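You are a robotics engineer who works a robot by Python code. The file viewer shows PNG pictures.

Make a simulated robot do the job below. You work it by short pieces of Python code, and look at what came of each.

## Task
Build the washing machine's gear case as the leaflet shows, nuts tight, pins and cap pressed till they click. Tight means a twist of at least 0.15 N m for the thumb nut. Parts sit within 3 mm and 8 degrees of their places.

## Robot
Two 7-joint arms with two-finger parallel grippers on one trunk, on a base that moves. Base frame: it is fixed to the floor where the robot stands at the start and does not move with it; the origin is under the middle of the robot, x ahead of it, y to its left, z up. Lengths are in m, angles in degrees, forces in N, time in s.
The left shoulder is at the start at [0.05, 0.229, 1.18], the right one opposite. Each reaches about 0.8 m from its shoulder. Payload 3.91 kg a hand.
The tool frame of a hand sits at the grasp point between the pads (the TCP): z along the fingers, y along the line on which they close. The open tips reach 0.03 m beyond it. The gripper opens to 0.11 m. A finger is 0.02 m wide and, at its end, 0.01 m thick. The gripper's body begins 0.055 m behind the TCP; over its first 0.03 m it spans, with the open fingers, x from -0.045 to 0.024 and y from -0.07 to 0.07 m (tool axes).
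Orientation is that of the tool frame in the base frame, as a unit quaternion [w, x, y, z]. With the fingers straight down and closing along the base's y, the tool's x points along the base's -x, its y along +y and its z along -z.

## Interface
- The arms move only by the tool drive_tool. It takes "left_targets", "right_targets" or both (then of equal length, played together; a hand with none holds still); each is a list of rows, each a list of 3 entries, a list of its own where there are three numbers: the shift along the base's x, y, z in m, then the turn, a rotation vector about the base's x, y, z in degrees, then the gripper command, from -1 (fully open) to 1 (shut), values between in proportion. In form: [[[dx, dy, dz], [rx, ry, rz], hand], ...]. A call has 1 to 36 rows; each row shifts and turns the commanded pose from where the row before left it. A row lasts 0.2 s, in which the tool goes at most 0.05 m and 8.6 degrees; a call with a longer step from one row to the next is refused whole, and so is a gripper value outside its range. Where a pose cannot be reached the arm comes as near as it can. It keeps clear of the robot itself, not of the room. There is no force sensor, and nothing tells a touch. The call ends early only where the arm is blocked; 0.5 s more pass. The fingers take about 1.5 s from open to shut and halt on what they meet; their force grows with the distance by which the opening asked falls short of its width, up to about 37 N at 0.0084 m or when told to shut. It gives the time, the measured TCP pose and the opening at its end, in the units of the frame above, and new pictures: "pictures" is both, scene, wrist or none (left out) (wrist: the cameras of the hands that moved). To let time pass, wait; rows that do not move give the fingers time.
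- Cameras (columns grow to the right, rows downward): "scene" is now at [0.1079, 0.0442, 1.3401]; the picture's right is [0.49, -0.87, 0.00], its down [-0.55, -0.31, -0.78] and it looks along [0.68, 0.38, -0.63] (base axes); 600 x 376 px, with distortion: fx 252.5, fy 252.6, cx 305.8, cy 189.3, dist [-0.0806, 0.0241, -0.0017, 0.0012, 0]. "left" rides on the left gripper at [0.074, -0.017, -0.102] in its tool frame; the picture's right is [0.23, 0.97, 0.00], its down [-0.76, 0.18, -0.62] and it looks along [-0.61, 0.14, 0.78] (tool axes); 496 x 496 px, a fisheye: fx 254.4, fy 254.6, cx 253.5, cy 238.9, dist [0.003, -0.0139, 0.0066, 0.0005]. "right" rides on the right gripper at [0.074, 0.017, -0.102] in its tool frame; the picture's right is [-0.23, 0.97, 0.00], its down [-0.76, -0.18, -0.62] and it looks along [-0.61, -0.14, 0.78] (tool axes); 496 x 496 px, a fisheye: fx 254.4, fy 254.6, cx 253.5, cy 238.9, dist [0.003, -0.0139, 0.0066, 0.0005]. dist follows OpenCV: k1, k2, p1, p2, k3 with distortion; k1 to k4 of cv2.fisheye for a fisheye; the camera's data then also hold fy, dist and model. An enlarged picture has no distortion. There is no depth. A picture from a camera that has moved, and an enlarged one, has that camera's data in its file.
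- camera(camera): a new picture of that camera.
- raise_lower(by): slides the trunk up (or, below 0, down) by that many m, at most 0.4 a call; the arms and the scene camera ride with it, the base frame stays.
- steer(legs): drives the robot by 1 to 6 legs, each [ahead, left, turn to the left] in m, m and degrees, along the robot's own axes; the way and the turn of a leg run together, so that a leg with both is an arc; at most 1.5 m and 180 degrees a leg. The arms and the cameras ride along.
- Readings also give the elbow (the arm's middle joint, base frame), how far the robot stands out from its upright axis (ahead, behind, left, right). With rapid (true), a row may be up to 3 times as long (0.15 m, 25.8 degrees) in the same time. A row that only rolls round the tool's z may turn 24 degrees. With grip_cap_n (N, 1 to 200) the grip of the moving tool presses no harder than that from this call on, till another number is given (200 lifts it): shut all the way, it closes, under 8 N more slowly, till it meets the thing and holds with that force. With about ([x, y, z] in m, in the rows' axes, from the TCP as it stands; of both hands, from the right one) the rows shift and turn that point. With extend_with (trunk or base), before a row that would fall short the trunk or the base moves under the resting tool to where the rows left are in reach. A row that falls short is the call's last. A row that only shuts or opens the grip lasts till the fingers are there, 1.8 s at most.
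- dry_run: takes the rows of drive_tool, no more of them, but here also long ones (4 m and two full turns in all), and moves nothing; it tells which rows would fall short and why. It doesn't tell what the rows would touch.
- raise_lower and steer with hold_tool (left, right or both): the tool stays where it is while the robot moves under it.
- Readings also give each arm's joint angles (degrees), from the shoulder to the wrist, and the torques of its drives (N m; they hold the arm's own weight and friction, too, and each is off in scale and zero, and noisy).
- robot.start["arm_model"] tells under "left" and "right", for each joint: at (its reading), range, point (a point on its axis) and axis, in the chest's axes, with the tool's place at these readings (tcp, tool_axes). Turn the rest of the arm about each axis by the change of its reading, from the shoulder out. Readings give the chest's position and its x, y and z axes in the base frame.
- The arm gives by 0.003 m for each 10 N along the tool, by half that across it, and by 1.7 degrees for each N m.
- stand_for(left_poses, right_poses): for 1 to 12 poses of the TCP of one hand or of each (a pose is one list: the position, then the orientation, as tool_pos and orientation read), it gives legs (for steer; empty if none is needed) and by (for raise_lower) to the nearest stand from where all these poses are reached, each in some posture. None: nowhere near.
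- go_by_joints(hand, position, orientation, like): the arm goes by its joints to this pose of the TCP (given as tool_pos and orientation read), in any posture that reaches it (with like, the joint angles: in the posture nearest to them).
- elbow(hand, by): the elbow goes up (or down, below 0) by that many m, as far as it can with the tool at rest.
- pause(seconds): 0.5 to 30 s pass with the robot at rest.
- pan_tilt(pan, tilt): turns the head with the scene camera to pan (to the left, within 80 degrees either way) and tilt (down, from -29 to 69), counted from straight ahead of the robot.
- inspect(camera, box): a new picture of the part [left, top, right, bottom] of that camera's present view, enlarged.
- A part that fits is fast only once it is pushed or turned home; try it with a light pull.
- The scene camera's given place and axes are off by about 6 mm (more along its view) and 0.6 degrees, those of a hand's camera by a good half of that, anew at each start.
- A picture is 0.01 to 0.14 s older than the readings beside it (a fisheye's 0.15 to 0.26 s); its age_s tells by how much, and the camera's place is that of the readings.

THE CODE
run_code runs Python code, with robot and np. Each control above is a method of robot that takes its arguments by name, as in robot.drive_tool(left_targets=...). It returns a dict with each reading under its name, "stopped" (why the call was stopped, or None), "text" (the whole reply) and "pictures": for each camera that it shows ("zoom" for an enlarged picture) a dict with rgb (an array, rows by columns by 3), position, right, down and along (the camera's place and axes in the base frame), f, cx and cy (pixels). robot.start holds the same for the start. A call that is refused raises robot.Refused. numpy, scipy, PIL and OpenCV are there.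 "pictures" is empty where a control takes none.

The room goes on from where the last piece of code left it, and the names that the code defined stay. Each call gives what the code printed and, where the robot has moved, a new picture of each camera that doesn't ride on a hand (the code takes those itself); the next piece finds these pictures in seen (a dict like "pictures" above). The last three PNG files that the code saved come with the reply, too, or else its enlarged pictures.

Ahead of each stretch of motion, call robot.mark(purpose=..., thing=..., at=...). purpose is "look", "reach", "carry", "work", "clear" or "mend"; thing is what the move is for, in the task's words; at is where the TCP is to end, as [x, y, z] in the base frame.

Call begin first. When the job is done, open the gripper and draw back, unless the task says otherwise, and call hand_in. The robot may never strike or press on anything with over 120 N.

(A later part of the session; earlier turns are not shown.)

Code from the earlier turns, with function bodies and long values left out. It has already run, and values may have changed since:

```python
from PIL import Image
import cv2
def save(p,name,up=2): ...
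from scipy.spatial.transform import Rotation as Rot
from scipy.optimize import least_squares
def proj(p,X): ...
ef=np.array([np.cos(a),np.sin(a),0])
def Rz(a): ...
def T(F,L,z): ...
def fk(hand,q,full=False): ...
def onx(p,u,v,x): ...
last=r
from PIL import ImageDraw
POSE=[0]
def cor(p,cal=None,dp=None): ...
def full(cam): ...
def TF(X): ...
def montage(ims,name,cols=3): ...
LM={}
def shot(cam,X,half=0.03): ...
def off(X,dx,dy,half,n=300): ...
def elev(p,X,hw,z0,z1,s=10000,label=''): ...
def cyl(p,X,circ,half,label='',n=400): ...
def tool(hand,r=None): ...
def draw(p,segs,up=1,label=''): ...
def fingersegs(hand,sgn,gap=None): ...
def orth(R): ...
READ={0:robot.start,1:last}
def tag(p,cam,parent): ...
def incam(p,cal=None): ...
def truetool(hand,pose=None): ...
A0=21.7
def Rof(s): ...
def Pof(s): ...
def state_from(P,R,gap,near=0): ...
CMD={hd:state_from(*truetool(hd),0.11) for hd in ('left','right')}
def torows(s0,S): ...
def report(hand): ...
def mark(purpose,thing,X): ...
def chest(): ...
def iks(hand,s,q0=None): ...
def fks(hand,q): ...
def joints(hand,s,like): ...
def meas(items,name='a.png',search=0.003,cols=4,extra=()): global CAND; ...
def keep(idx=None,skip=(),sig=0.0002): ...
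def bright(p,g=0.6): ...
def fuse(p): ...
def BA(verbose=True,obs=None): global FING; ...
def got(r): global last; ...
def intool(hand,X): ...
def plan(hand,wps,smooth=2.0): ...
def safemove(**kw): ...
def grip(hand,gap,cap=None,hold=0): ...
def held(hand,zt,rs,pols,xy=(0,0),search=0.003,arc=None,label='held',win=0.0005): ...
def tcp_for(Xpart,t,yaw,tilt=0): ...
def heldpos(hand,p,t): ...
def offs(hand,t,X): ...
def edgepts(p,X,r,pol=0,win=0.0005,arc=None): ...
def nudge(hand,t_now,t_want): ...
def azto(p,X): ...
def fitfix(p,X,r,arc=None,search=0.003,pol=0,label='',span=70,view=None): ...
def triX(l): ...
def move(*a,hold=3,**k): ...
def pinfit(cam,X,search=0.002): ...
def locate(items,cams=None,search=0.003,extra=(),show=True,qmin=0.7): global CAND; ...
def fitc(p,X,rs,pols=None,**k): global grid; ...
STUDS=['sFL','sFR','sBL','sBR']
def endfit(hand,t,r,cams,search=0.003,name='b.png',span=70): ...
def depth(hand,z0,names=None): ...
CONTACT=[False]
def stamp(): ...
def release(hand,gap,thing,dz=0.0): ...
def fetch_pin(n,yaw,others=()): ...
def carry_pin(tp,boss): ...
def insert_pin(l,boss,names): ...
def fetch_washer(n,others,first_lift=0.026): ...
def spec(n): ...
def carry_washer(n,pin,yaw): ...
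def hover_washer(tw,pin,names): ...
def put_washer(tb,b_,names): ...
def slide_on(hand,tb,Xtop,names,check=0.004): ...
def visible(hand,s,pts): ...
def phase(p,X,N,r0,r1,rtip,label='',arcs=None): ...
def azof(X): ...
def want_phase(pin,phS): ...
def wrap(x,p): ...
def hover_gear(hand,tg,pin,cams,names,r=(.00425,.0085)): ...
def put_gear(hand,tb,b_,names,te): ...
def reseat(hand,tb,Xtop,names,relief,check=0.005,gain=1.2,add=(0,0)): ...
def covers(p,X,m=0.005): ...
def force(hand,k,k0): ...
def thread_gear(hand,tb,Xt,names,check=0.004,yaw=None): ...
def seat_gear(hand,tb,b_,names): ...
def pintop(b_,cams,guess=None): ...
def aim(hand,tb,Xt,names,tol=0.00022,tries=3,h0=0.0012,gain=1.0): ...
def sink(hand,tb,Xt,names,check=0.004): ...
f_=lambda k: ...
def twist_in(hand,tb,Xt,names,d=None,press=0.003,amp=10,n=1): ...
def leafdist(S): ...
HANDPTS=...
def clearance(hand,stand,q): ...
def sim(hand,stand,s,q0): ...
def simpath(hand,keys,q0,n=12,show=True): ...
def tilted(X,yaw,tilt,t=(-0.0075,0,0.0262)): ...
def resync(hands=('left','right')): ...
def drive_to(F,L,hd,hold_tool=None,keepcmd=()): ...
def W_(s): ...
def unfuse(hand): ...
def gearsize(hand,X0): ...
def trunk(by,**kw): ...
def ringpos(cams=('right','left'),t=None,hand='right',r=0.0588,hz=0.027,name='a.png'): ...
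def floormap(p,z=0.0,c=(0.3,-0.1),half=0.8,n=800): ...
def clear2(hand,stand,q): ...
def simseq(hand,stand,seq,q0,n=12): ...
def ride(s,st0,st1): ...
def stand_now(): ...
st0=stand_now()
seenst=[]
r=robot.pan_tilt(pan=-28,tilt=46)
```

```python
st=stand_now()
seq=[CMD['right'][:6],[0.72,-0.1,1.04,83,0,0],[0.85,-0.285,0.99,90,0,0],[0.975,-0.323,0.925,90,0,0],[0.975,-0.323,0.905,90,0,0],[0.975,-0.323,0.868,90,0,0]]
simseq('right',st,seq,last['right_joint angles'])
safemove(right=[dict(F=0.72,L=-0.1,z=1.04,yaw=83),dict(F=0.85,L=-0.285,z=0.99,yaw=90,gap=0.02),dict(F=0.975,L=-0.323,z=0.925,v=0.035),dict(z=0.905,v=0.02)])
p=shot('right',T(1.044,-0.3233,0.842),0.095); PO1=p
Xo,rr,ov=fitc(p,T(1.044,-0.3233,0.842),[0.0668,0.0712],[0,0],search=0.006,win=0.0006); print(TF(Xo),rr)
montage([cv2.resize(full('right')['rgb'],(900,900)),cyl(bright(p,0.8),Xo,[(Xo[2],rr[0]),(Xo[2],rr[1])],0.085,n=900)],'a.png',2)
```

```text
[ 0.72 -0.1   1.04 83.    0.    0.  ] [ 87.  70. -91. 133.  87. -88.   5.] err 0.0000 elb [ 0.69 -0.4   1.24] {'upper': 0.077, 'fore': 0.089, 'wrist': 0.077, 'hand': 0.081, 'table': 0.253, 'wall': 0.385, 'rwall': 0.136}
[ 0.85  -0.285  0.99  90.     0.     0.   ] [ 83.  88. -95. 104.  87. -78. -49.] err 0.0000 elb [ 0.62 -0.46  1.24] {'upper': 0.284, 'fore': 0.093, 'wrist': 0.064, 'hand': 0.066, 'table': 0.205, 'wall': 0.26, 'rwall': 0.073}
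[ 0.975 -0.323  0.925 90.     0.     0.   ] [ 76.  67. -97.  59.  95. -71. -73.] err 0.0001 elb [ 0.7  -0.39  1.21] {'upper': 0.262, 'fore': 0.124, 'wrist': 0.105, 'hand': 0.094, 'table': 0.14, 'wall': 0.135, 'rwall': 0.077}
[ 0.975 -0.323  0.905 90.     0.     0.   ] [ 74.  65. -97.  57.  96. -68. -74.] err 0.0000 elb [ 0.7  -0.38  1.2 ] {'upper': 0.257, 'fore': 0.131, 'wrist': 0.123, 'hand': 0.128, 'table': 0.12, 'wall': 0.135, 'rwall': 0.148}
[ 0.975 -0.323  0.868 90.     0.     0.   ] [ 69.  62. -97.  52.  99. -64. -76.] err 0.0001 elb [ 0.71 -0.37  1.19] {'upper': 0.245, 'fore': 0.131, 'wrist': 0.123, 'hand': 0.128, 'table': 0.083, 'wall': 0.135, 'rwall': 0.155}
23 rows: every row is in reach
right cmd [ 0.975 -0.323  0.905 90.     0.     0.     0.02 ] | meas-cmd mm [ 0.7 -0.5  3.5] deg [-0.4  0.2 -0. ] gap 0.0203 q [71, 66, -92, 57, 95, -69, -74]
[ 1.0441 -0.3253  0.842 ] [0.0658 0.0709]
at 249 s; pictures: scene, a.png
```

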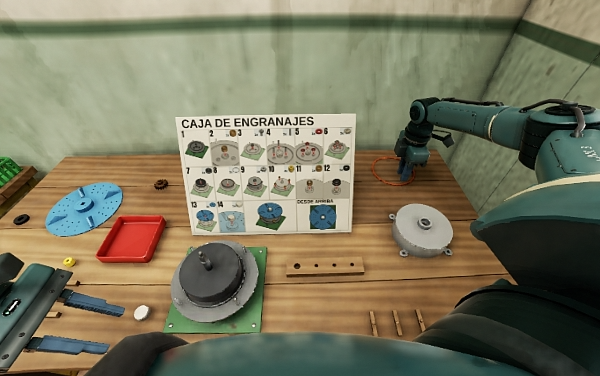

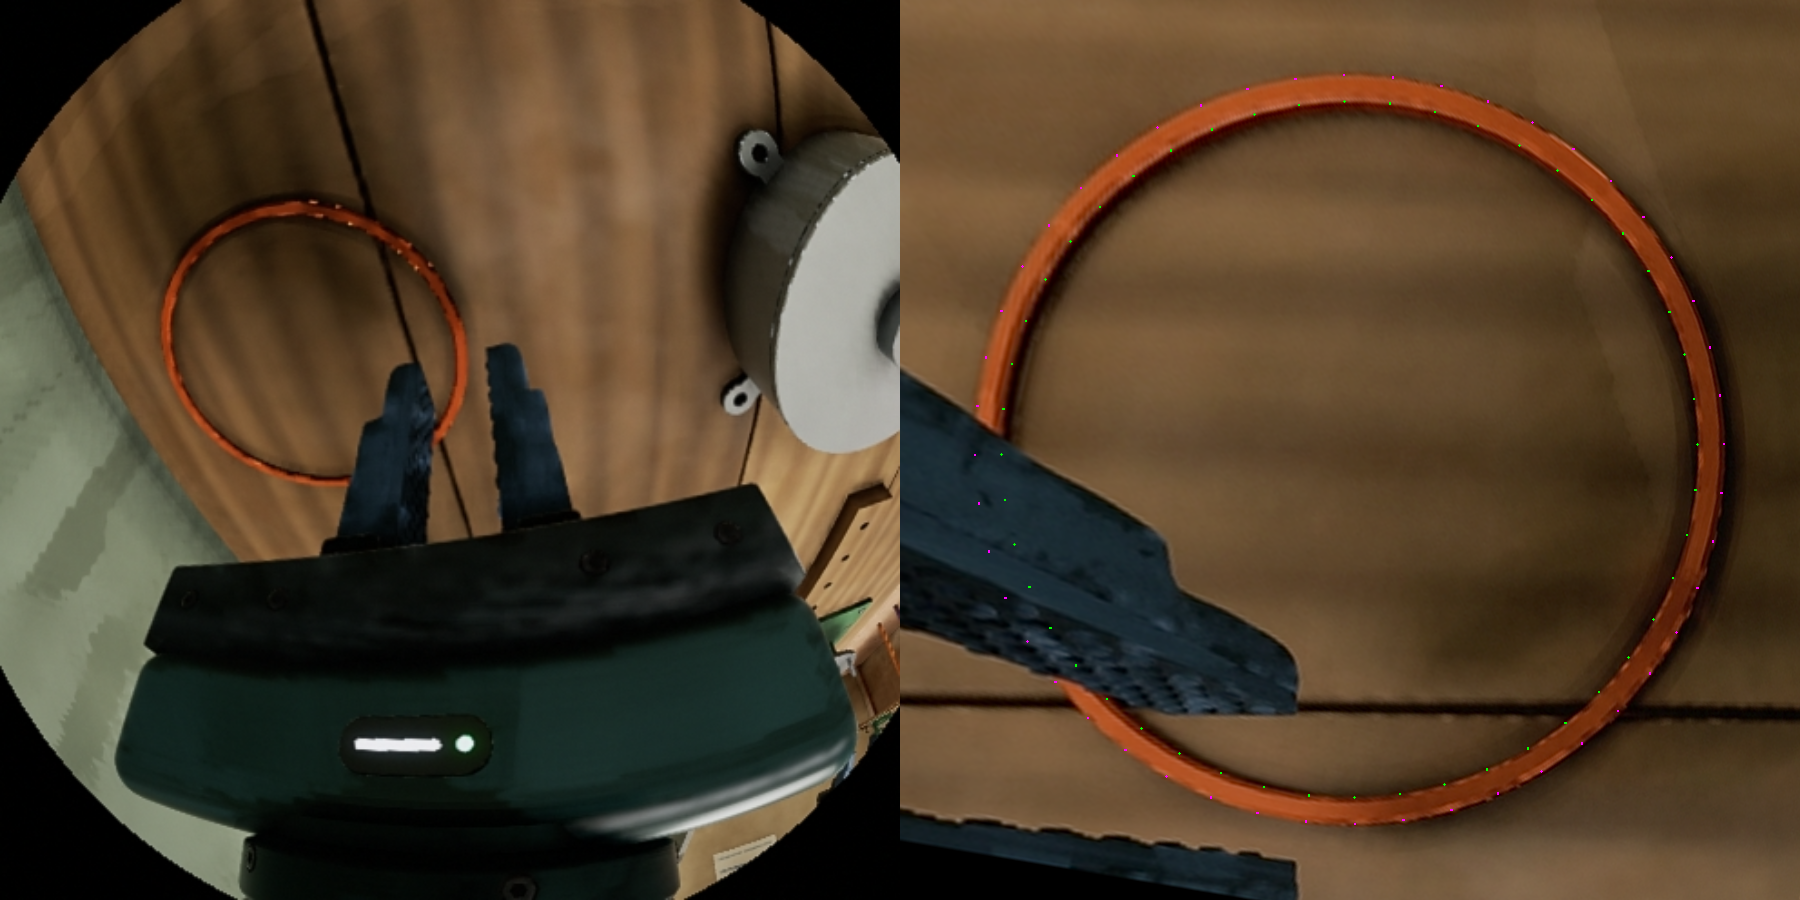

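```python
d=offs('right',(0,0,0),T(1.0446-0.069,-0.3246,0.868))
k0=POSE[0]; CONTACT[0]=True
move(right=[dict(dF=d[0],dL=d[1],z=0.875,gap=0.014,v=0.015),dict(z=0.8650,v=0.004)],smooth=1)
CONTACT[0]=False
print(force('right',POSE[0],k0)); P,R=truetool('right'); print(TF(P))
p=shot('right',P+R@[0,0,0.027],0.025); ps=shot('scene',P+R@[0,0,0.027],0.04)
p2=shot('right',T(1.044,-0.3233,0.842),0.095); Xo2,rr,ov=fitc(p2,T(1.044,-0.3245,0.841),[0.0664,0.0714],[0,0],search=0.004,win=0.0006); print(TF(Xo2),rr,intool('right',Xo2))
montage([cv2.resize(bright(p,0.7)['rgb'],(660,660)),cv2.resize(bright(ps,0.7)['rgb'],(660,660)),cyl(bright(p2,0.8),Xo2,[(Xo2[2],rr[0]),(Xo2[2],rr[1])],0.085,n=660)],'a.png',3)
```

```text
target - part (F,L,z) mm [  0.44  -1.42 -38.07] | true-cmd [ 0.16 -0.18  1.07] tilt [ 0.08 -0.02]
right cmd [ 0.9754 -0.3244  0.865  90.      0.      0.      0.014 ] | meas-cmd mm [0.  0.3 4.8] deg [ 0.2 -0.   0. ] gap 0.0143 q [69, 62, -97, 51, 99, -64, -77]
(array([ 1.302 , -0.2381, -6.8462]), array([-1.75, -1.63, -1.7 , -0.34,  0.11,  0.23, -0.03]))
[ 0.9753 -0.3246  0.8698]
[ 1.0459 -0.3253  0.841 ] [0.067  0.0721] [ 0.0008 -0.0706  0.0288]
at 251 s; pictures: scene, a.png
```

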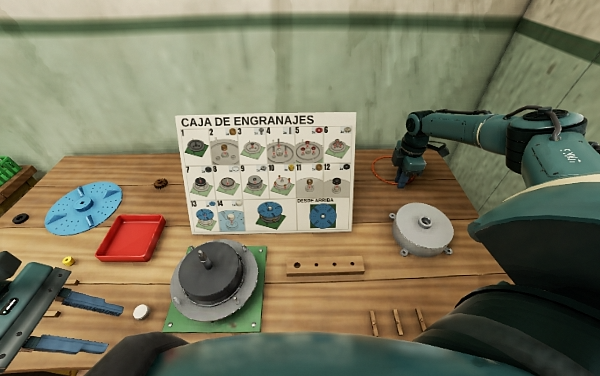

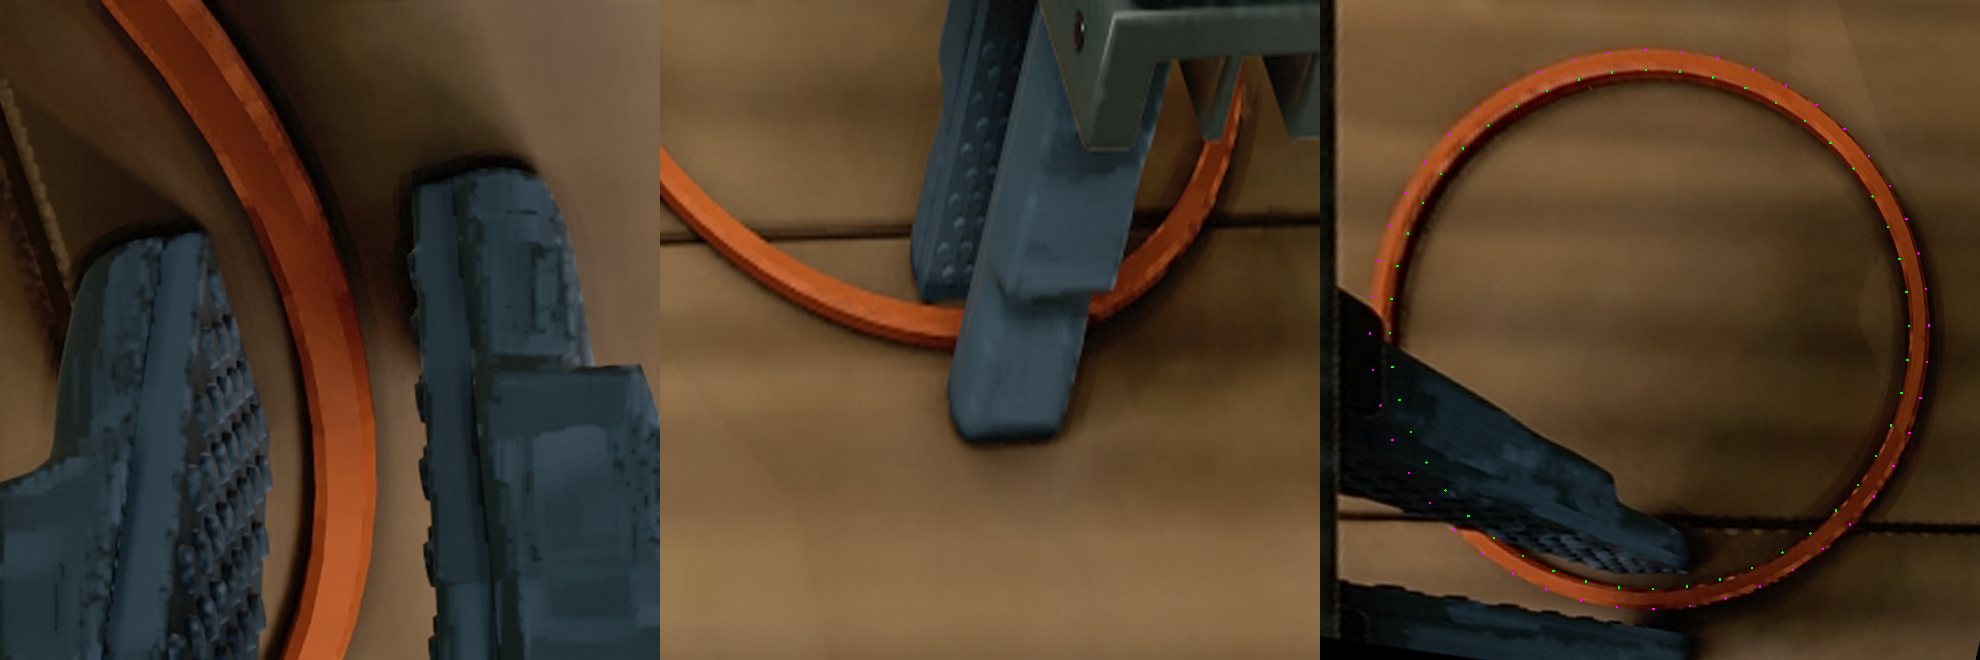

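```python
move(right=[dict(dz=0.002,dF=0.0005,rows=1)],smooth=0,hold=0,quiet=True)
grip('right',0,200,hold=1)
mark('carry','O-ring',T(0.672,0.127,0.965))
move(right=[dict(dz=0.008,v=0.006),dict(dz=0.05,dF=-0.005,v=0.025)],smooth=1)
P,R=truetool('right'); tO=np.array([0.0015,-0.0685,0.0268])
p2=shot('right',P+R@tO,0.095); Xo2,rr,ov=fitc(p2,P+R@tO,[0.066,0.071],[0,0],search=0.006,win=0.0006); print(TF(Xo2),rr,intool('right',Xo2))
ps=shot('scene',P+R@tO,0.1)
montage([cv2.resize(bright(ps,0.7)['rgb'],(900,900)),cyl(bright(p2,0.8),Xo2,[(Xo2[2],rr[0]),(Xo2[2],rr[1])],0.085,n=900)],'a.png',3)
```

```text
right gap 0.0046 
right cmd [ 0.9709 -0.3244  0.925  90.      0.      0.      0.    ] | meas-cmd mm [ 0.1 -2.   2.5] deg [ 0.2 -0.   0. ] gap 0.0046 q [76, 68, -95, 61, 95, -71, -73]
[ 1.0392 -0.3257  0.8993] [0.0661 0.0713] [ 0.0006 -0.0682  0.0268]
at 254 s; pictures: scene, a.png
```

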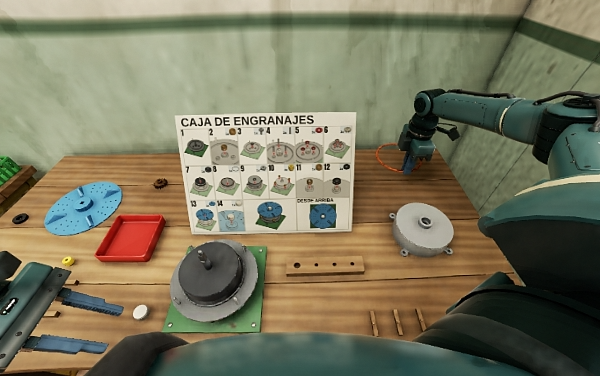

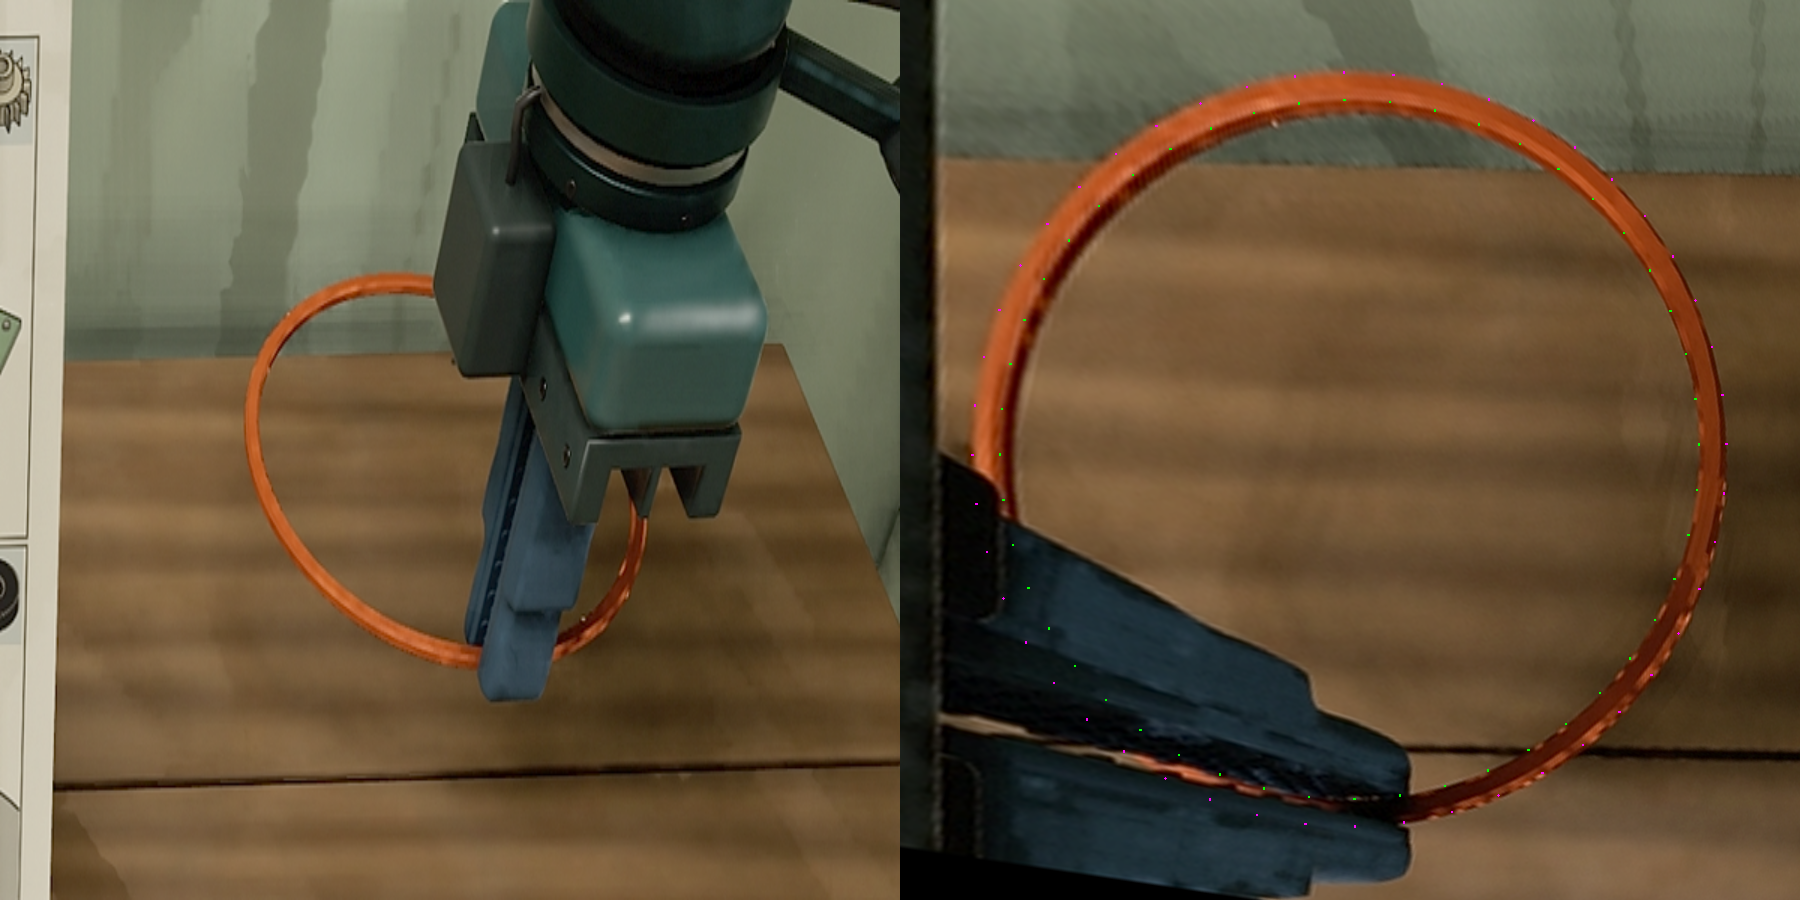

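```python
tO=np.array([0.0006,-0.0682,0.0268]); RO=0.0687; tFar=tO+[0,-RO,0]
C=TF(LM['cen']); print(C)
yawO=179; roll=18
az=np.radians(yawO-90); Xfar=T(C[0]+0.069*np.cos(az),C[1]+0.069*np.sin(az),0.8945)
Rf=Rof([0,0,0,yawO,0,roll]); Pf=TF(Xfar-Rf@tFar); print(Pf)
Pl=TF(T(C[0],C[1],1.008)-Rof([0,0,0,yawO,0,0])@tO); print(Pl)
seq=[CMD['right'][:6],[0.86,-0.31,0.99,100,0,0],[0.72,-0.2,1.03,135,0,0],[0.675,0.0,1.04,170,0,0],[Pl[0],Pl[1],Pl[2]+0.003,yawO,0,0],[Pl[0],Pl[1]+0.002,Pl[2]-0.02,yawO,0,5],[Pf[0],Pf[1],Pf[2]+0.012,yawO,0,roll]]
simseq('right',stand_now(),seq,last['right_joint angles'])
def W6(s,**k): return dict(F=s[0],L=s[1],z=s[2],yaw=s[3],tilt=s[4],roll=s[5],**k)
wps=[W6(seq[1]),W6(seq[2]),W6(seq[3]),W6(seq[4],v=0.03),W6(seq[5],v=0.012),W6(seq[6],v=0.012,w=4)]
Sx=plan('right',wps); th=np.linspace(0,2*np.pi,72); circ=tO+RO*np.c_[np.cos(th),np.sin(th),0*th]
for s in Sx:
    Pw=np.array([TF(x) for x in Pof(s)+circ@Rof(s).T]); rr=np.hypot(Pw[:,0]-C[0],Pw[:,1]-C[1])
    dsh=np.hypot(np.maximum(0,rr-0.007),np.maximum(0,Pw[:,2]-0.991)).min(); dg=np.hypot(np.maximum(0,rr-0.06),np.maximum(0,Pw[:,2]-0.931)).min()
    print(s[:6].round(3),'leaf %.3f shaft %.3f gear %.4f'%(leafdist(Pw).min(),dsh,dg))
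```

```text
[0.6723 0.1807 0.8964]
[0.6707 0.1278 0.9623]
[0.6705 0.1125 1.0348]
[  0.86  -0.31   0.99 100.     0.     0.  ] [ 81.  89. -94.  99.  88. -78. -64.] err 0.0002 elb [ 0.61 -0.46  1.24] {'upper': 0.274, 'fore': 0.132, 'wrist': 0.118, 'hand': 0.106, 'table': 0.146, 'wall': 0.149, 'rwall': 0.07}
[  0.72  -0.2    1.03 135.     0.     0.  ] [ 84.  92. -91. 136.  85. -85. -66.] err 0.0000 elb [ 0.6  -0.47  1.25] {'upper': 0.322, 'fore': 0.134, 'wrist': 0.111, 'hand': 0.091, 'table': 0.209, 'wall': 0.259, 'rwall': 0.059}
[  0.675   0.      1.04  170.      0.      0.   ] [ 86.  47. -90. 130.  86. -90. -61.] err 0.0000 elb [ 0.75 -0.29  1.23] {'upper': 0.178, 'fore': 0.115, 'wrist': 0.091, 'hand': 0.083, 'table': 0.246, 'wall': 0.345, 'rwall': 0.072}
[  0.67    0.112   1.038 179.      0.      0.   ] [ 86.  25. -90. 112.  86. -90. -67.] err 0.0000 elb [ 0.77 -0.17  1.23] {'upper': 0.089, 'fore': 0.091, 'wrist': 0.137, 'hand': 0.098, 'table': 0.253, 'wall': 0.38, 'rwall': 0.255}
[  0.67    0.114   1.015 179.      0.      5.   ] [ 85.  21. -93. 108.  86. -92. -67.] err 0.0000 elb [ 0.76 -0.15  1.22] {'upper': 0.08, 'fore': 0.086, 'wrist': 0.134, 'hand': 0.097, 'table': 0.224, 'wall': 0.389, 'rwall': 0.364}
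[  0.671   0.128   0.974 179.      0.     18.   ] [ 82.  11. -98.  93.  88. -98. -70.] err 0.0002 elb [ 0.75 -0.1   1.21] {'upper': 0.069, 'fore': 0.082, 'wrist': 0.113, 'hand': 0.07, 'table': 0.168, 'wall': 0.388, 'rwall': 0.385}
[ 0.962 -0.323  0.93  90.827  0.     0.   ] leaf 0.162 shaft 0.542 gear 0.4890
[ 0.938 -0.32   0.944 92.978  0.     0.   ] leaf 0.146 shaft 0.524 gear 0.4707
[ 0.905 -0.316  0.964 95.956  0.     0.   ] leaf 0.117 shaft 0.499 gear 0.4462
[ 0.872 -0.309  0.982 99.512  0.     0.   ] leaf 0.090 shaft 0.473 gear 0.4206
[  0.841  -0.294   0.995 104.975   0.      0.   ] leaf 0.060 shaft 0.439 gear 0.3876
[  0.811  -0.272   1.004 112.138   0.      0.   ] leaf 0.029 shaft 0.397 gear 0.3473
[  0.782  -0.249   1.012 119.529   0.      0.   ] leaf 0.014 shaft 0.355 gear 0.3070
[  0.752  -0.225   1.021 126.919   0.      0.   ] leaf 0.024 shaft 0.314 gear 0.2685
[  0.728  -0.199   1.028 134.117   0.      0.   ] leaf 0.038 shaft 0.273 gear 0.2307
[  0.713  -0.166   1.032 140.949   0.      0.   ] leaf 0.042 shaft 0.230 gear 0.1917
[  0.704  -0.128   1.034 147.529   0.      0.   ] leaf 0.049 shaft 0.186 gear 0.1525
[  0.695  -0.091   1.035 154.1     0.      0.   ] leaf 0.058 shaft 0.143 gear 0.1177
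[  0.687  -0.053   1.037 160.672   0.      0.   ] leaf 0.084 shaft 0.100 gear 0.0915
[  0.679  -0.017   1.039 166.773   0.      0.   ] leaf 0.117 shaft 0.061 gear 0.0813
[  0.675   0.016   1.04  171.062   0.      0.   ] leaf 0.121 shaft 0.031 gear 0.0817
[  0.673   0.046   1.039 173.651   0.      0.   ] leaf 0.106 shaft 0.021 gear 0.0813
[  0.672   0.075   1.039 175.961   0.      0.   ] leaf 0.095 shaft 0.031 gear 0.0807
[  0.671   0.099   1.036 177.937   0.      0.363] leaf 0.089 shaft 0.051 gear 0.0777
[  0.671   0.112   1.029 178.902   0.      1.82 ] leaf 0.086 shaft 0.061 gear 0.0677
[  0.67    0.115   1.018 179.      0.      4.367] leaf 0.084 shaft 0.061 gear 0.0510
[  0.671   0.117   1.007 179.      0.      7.467] leaf 0.082 shaft 0.061 gear 0.0331
[  0.671   0.121   0.996 179.      0.     10.949] leaf 0.079 shaft 0.059 gear 0.0159
[  0.671   0.124   0.985 179.      0.     14.475] leaf 0.077 shaft 0.057 gear 0.0093
[  0.671   0.127   0.977 179.      0.     17.021] leaf 0.076 shaft 0.055 gear 0.0088
[  0.671   0.128   0.974 179.      0.     18.   ] leaf 0.076 shaft 0.055 gear 0.0080
at 254 s; pictures: none, as the robot has not moved
```

```python
seq[1]=[0.84,-0.32,1.005,97,0,0]; seq[2]=[0.71,-0.21,1.045,132,0,0]; seq[3]=[0.672,0.0,1.045,170,0,0]
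simseq('right',stand_now(),seq[:4],last['right_joint angles'])
wps=[W6(seq[1]),W6(seq[2]),W6(seq[3]),W6(seq[4],v=0.03),W6(seq[5],v=0.012),W6(seq[6],v=0.012,w=4)]
Sx=plan('right',wps); print(min(leafdist(np.array([TF(x) for x in Pof(s)+circ@Rof(s).T])).min() for s in Sx))
safemove(right=wps)
locate({'right':STUDS,'scene':STUDS,'left':STUDS},show=True,search=0.005)
def ringpts(p,P,R,t0,r,col=(0,255,0),n=90,I=None):
    th=np.linspace(0,2*np.pi,n,endpoint=False); X=P+(np.array(t0)+r*np.c_[np.cos(th),np.sin(th),0*th])@R.T; return proj(cor(p),X)
def overlay(p,sets,size=900,g=0.7):
    H,W=p['rgb'].shape[:2]; s=size/max(H,W); I=Image.fromarray(bright(p,g)['rgb']).resize((size,size),Image.LANCZOS); D=ImageDraw.Draw(I)
    for uv,col in sets:
        for u,v in uv: x=(u+.5)*size/W-.5;y=(v+.5)*size/H-.5; D.ellipse([x-.8,y-.8,x+.8,y+.8],fill=col)
    return np.array(I)
P,R=truetool('right'); ims=[]
for cam in ('right','scene'):
    p=shot(cam,P+R@tO,0.095); ims.append(overlay(p,[(ringpts(p,P,R,tO,RO),(0,255,0)),(ringpts(p,T(C[0],C[1],0.8959),np.eye(3),(0,0,0),0.0655),(0,255,255))],950))
montage(ims,'a.png',2); offs('right',tFar,Xfar)
```

```text
[ 0.84  -0.32   1.005 97.     0.     0.   ] [ 82.  94. -93. 104.  88. -80. -61.] err 0.0002 elb [ 0.59 -0.48  1.25] {'upper': 0.275, 'fore': 0.133, 'wrist': 0.123, 'hand': 0.12, 'table': 0.147, 'wall': 0.151, 'rwall': 0.059}
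[  0.71   -0.21    1.045 132.      0.      0.   ] [ 85.  96. -89. 138.  88. -87. -64.] err 0.0000 elb [ 0.58 -0.48  1.25] {'upper': 0.327, 'fore': 0.148, 'wrist': 0.126, 'hand': 0.109, 'table': 0.224, 'wall': 0.279, 'rwall': 0.051}
[  0.672   0.      1.045 170.      0.      0.   ] [ 86.  47. -89. 131.  87. -91. -61.] err 0.0000 elb [ 0.75 -0.29  1.23] {'upper': 0.177, 'fore': 0.116, 'wrist': 0.1, 'hand': 0.087, 'table': 0.26, 'wall': 0.357, 'rwall': 0.064}
0.03769403787798607
28 rows: every row is in reach
right cmd [  0.6707   0.1278   0.9743 179.       0.      18.       0.    ] | meas-cmd mm [-1.3  0.2  3.5] deg [-0.1 -0.  -0.2] gap 0.0046 q [82, 12, -98, 95, 88, -98, -69]
right [('sFL', [2.5, -0.7]), ('sBL', [0.9, -0.9])]
scene [('sFL', [-0.1, -0.2]), ('sFR', [-0.1, -0.0])]
left [('sFL', [0.4, 0.4]), ('sFR', [0.5, 0.6])]
BA rms 0.4 [('right', 14, 'bR', 1.5), ('scene', 0, 'bR', 1.4), ('right', 15, 'bR', 1.3), ('scene', 0, 'cFL', 1.3)]
target - part (F,L,z) mm [  0.93   0.18 -15.15] | true-cmd [-0.64 -0.38  2.8 ] tilt [ 0.07 17.84]
at 259 s; pictures: scene, loc.png, a.png
```

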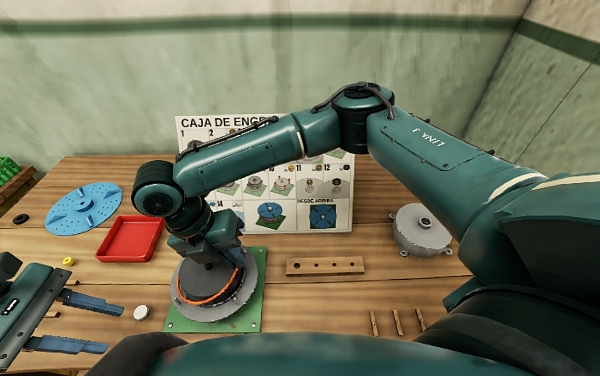

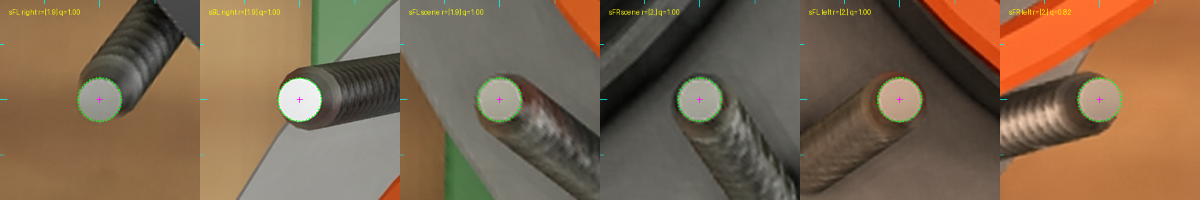

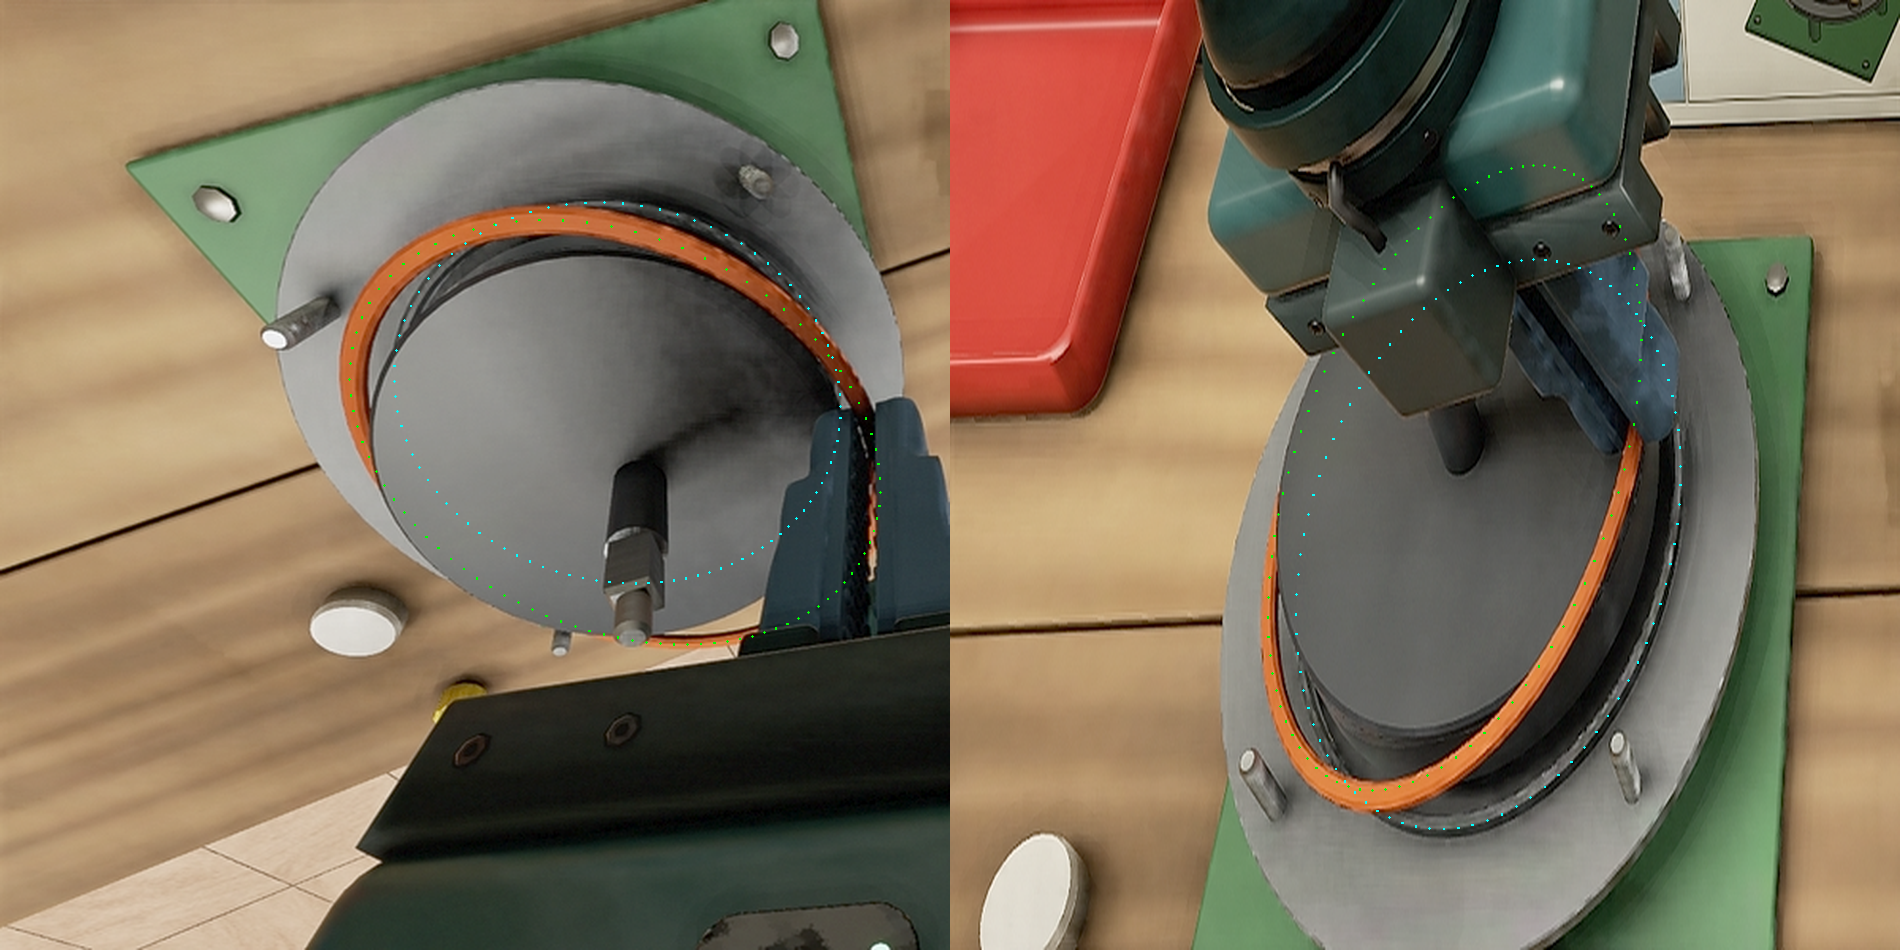

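```python
def fitO(cams,c0,n0,name='a.png',R_=RO):
    ps=[shot(cam,c0,0.09) for cam in cams]; x=np.r_[c0,0,0,R_]; n0=np.array(n0,float)/np.linalg.norm(n0)
    e1=np.cross(n0,ef); e1/=np.linalg.norm(e1); e2=np.cross(n0,e1); th=np.linspace(0,2*np.pi,120,endpoint=False)
    def pts(x,th):
        Rr=Rot.from_rotvec(x[3]*e1+x[4]*e2).as_matrix(); return x[:3]+x[5]*(np.outer(np.cos(th),Rr@e1)+np.outer(np.sin(th),Rr@e2))
    for it in range(3):
        obs=[]
        for p in ps:
            q=cor(p); im=p['rgb'].astype(np.float32); m=(im[...,0]-im[...,1]*1.15)/(im[...,0]+8)  # orange-ness
            m=((m>0.36)&(im[...,0]>45)).astype(np.float32); X=pts(x,th); X2=pts(x,th+0.01)
            for i in range(len(th)):
                v=X[i]-q['position']; t=X2[i]-X[i]; w=np.cross(v,t); w/=np.linalg.norm(w); s=np.linspace(-0.006,0.006,121)
                uv=proj(q,X[i]+s[:,None]*w).astype(np.float32); g=cv2.remap(m,uv[None,:,0],uv[None,:,1],1)[0]
                if g[:4].max()>0.3 or g[-4:].max()>0.3: continue
                wd=g.sum()*0.0001
                if 0.0034<wd<0.0052: obs.append((th[i],X[i]+w*(g@s/g.sum()),w,p['cam'],wd))
        TH=np.array([o[0] for o in obs]); Y=np.array([o[1] for o in obs]); Wv=np.array([o[2] for o in obs])
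        f=lambda y:np.r_[((pts(y,TH)-Y)*Wv).sum(1),(y[5]-R_)*0.5]
        x=least_squares(f,x,loss='cauchy',f_scale=0.0002).x
    e=f(x)[:-1]; n=Rot.from_rotvec(x[3]*e1+x[4]*e2).as_matrix()@n0
    print('centre-C mm',((TF(x[:3])-C)*1000).round(2)[:2],'z %.4f'%x[2],'r %.4f'%x[5],'normal',TF(n).round(4),'rms %.2f'%(np.sqrt(np.median(e**2))*1000),{c:sum(o[3]==c for o in obs) for c in cams},'width %.4f'%np.median([o[4] for o in obs]))
    montage([overlay(p,[(proj(cor(p),pts(x,th)),(0,255,0)),(ringpts(p,T(C[0],C[1],0.8959),np.eye(3),(0,0,0),0.0655),(0,255,255))],1980//len(ps)) for p in ps],name,len(ps))
    return x[:3],n,x[5]
P,R=truetool('right'); cO,nO,rO=fitO(['right','scene','left'],P+R@tO,-R[:,2]); print(intool('right',cO),R.T@nO)
# disc and lip heights
for nm,r_,z_ in (('disc',0.09,0.8915),('lip',0.0655,0.8959)):
    pass
```

```text
centre-C mm [-1.27  3.28] z 0.9294 r 0.0689 normal [-0.0011  0.2991  0.9542] rms 0.11 {'right': 29, 'scene': 30, 'left': 10} width 0.0048
[ 0.0001 -0.0684  0.028 ] [-0.0069  0.0076 -0.9999]
at 259 s; pictures: a.png
```

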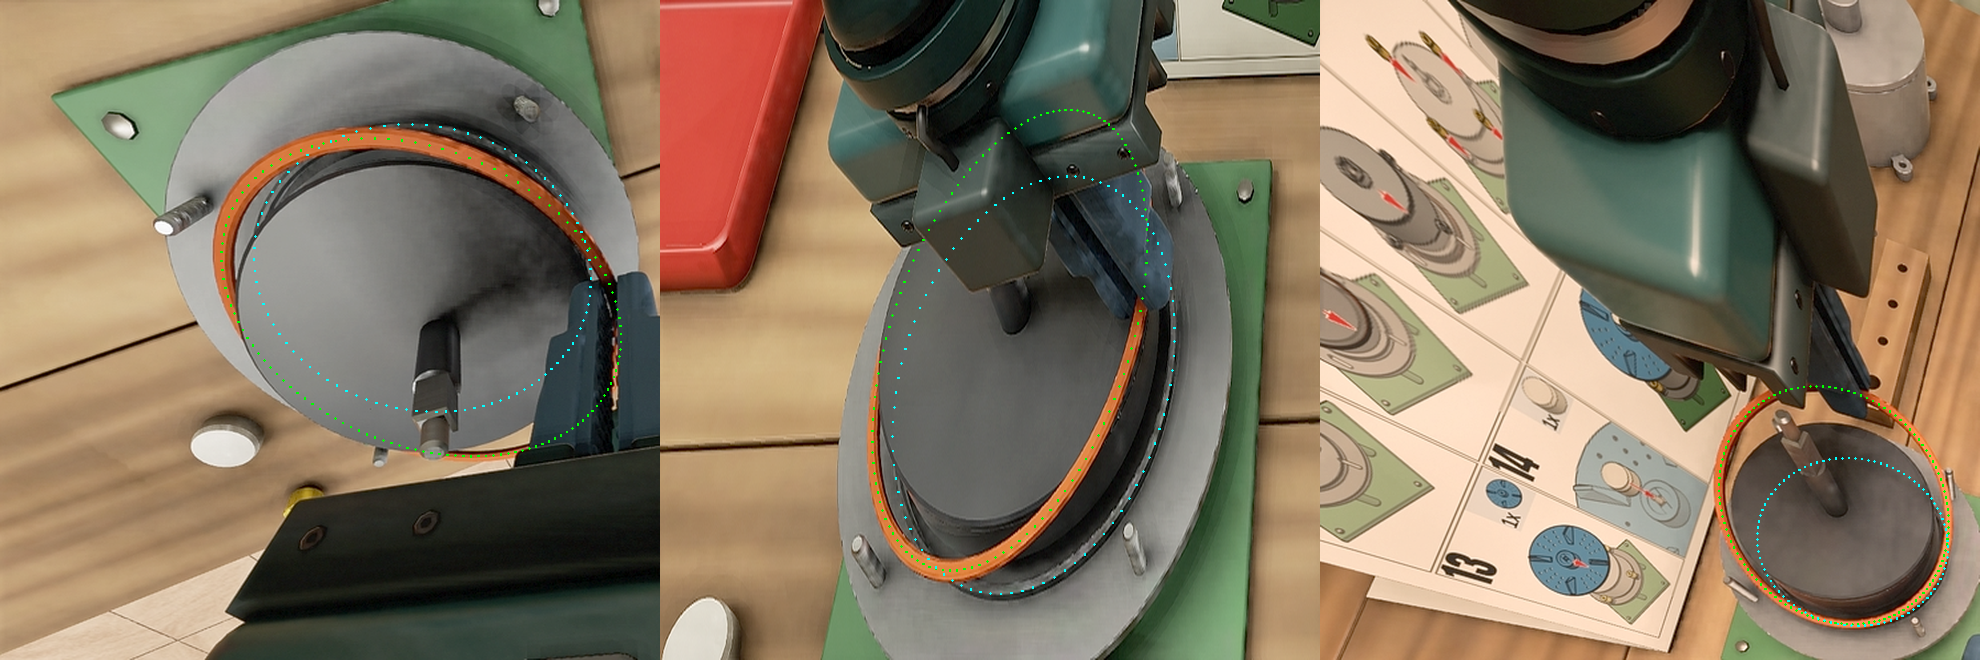

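```python
P,R=truetool('right'); low=np.array([nO[0],nO[1],0]); low/=np.linalg.norm(low); dn_=low-nO*(nO@low); dn_/=np.linalg.norm(dn_)
Xf_now=cO+rO*dn_; tF=intool('right',Xf_now); print(TF(Xf_now)-C,tF)
Xf_want=T(C[0]+0.0002,C[1]+0.069,0.8945)
R2=Rof([0,0,0,yawO,0,roll+1])@Rof([0,0,0,yawO,0,roll]).T@R; P2=Xf_want-R2@tF; d=TF(P2-P); print(d)
for t in ((0.01,-0.0143,0.0288),(-0.01,-0.0143,0.0288),(0,-0.0043,0.0288),(0,0,0.0275)): print(TF(P2+R2@np.array(t))-[C[0],C[1],0])
k0=POSE[0]
move(right=[dict(dF=d[0],dL=d[1],dz=d[2]*0.6,droll=1,v=0.005),dict(dz=d[2]*0.4,v=0.003)],smooth=1)
locate({'right':STUDS},show=False,search=0.005)
P,R=truetool('right'); cO,nO,rO=fitO(['right','scene','left'],P+R@np.array([0.0001,-0.0684,0.028]),-R[:,2]); print(force('right',POSE[0],k0))
```

```text
[-0.0015  0.069   0.0124] [-0.0012 -0.1373  0.0275]
[ 0.0017  0.0012 -0.0122]
[ 0.0096 -0.048   0.933 ]
[-0.0104 -0.0477  0.933 ]
[-0.0005 -0.0573  0.9362]
[-0.0006 -0.0609  0.9389]
right cmd [  0.6725   0.129    0.9621 179.       0.      19.       0.    ] | meas-cmd mm [0.4 1.1 2.3] deg [-0.   0.  -0.3] gap 0.0046 q [81, 11, -99, 93, 87, -98, -70]
right [('sBL', [-0.3, -1.0])]
BA rms 0.4 [('right', 14, 'bR', 1.5), ('scene', 0, 'bR', 1.4), ('right', 15, 'bR', 1.3), ('scene', 0, 'cFL', 1.3)]
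centre-C mm [2.   4.92] z 0.9155 r 0.0688 normal [-0.0154  0.3041  0.9525] rms 0.16 {'right': 31, 'scene': 24, 'left': 29} width 0.0049
(array([-0.3966,  0.3536, -1.5567]), array([-0.2 , -1.29, -0.78, -0.01,  0.01,  0.09,  0.04]))
at 261 s; pictures: scene, a.png
```

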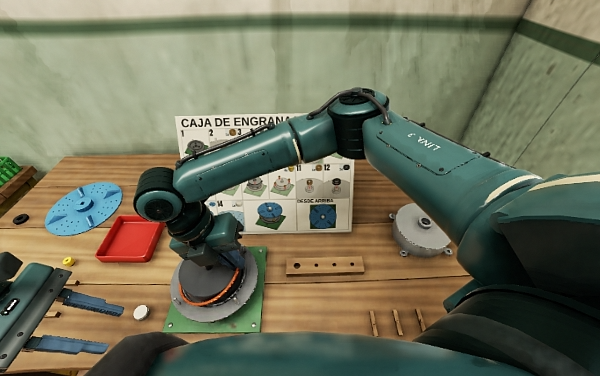

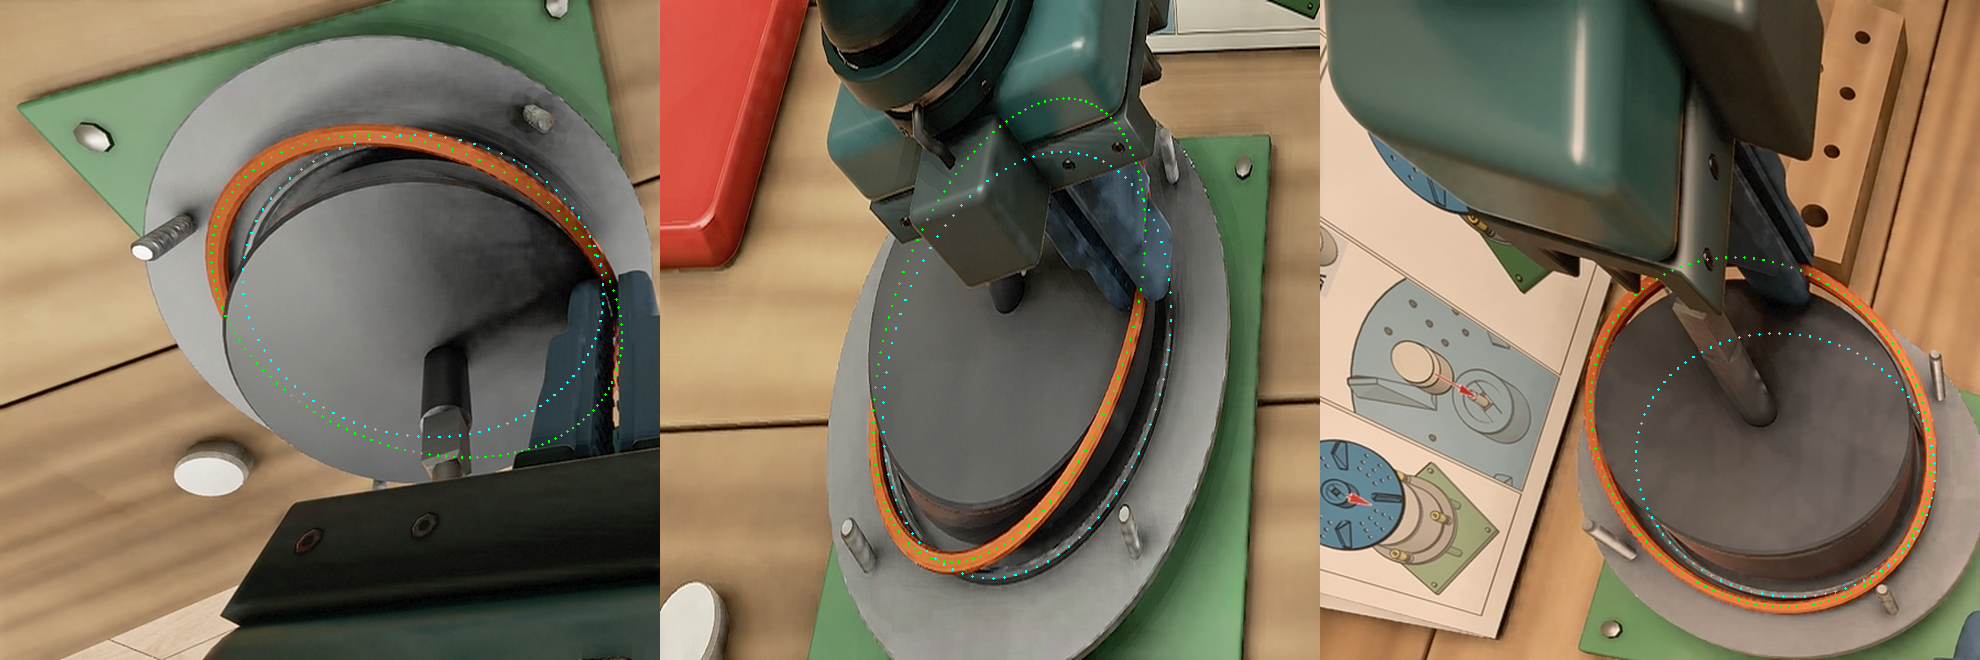

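```python
locate({'scene':STUDS,'left':STUDS,'right':STUDS},show=False,search=0.004,qmin=0.55)
cO,nO,rO=fitO(['right','scene','left'],cO,nO)
low=np.array([nO[0],nO[1],0]); low/=np.linalg.norm(low); dn_=low-nO*(nO@low); dn_/=np.linalg.norm(dn_); print(TF(cO+rO*dn_)-[C[0],C[1],0], TF(cO-rO*dn_)-[C[0],C[1],0]); offs('right',tF,Xf_want)
```

```text
scene [('sFL', [-0.0, -0.3]), ('sFR', [-0.0, -0.2])]
left [('sFL', [0.4, 0.4]), ('sFR', [0.4, 0.7])]
right [('sBL', [0.0, -0.0])]
BA rms 0.4 [('right', 14, 'bR', 1.5), ('scene', 0, 'bR', 1.4), ('right', 15, 'bR', 1.3), ('scene', 0, 'cFL', 1.3)]
centre-C mm [1.65 4.67] z 0.9159 r 0.0689 normal [-0.0027  0.3099  0.9508] rms 0.12 {'right': 29, 'scene': 25, 'left': 29} width 0.0049
[0.0011 0.0702 0.8945] [ 0.0022 -0.0609  0.9372]
target - part (F,L,z) mm [-1.25 -1.2   1.81] | true-cmd [0.28 0.85 1.03] tilt [-0.   18.85]
at 261 s; pictures: a.png
```

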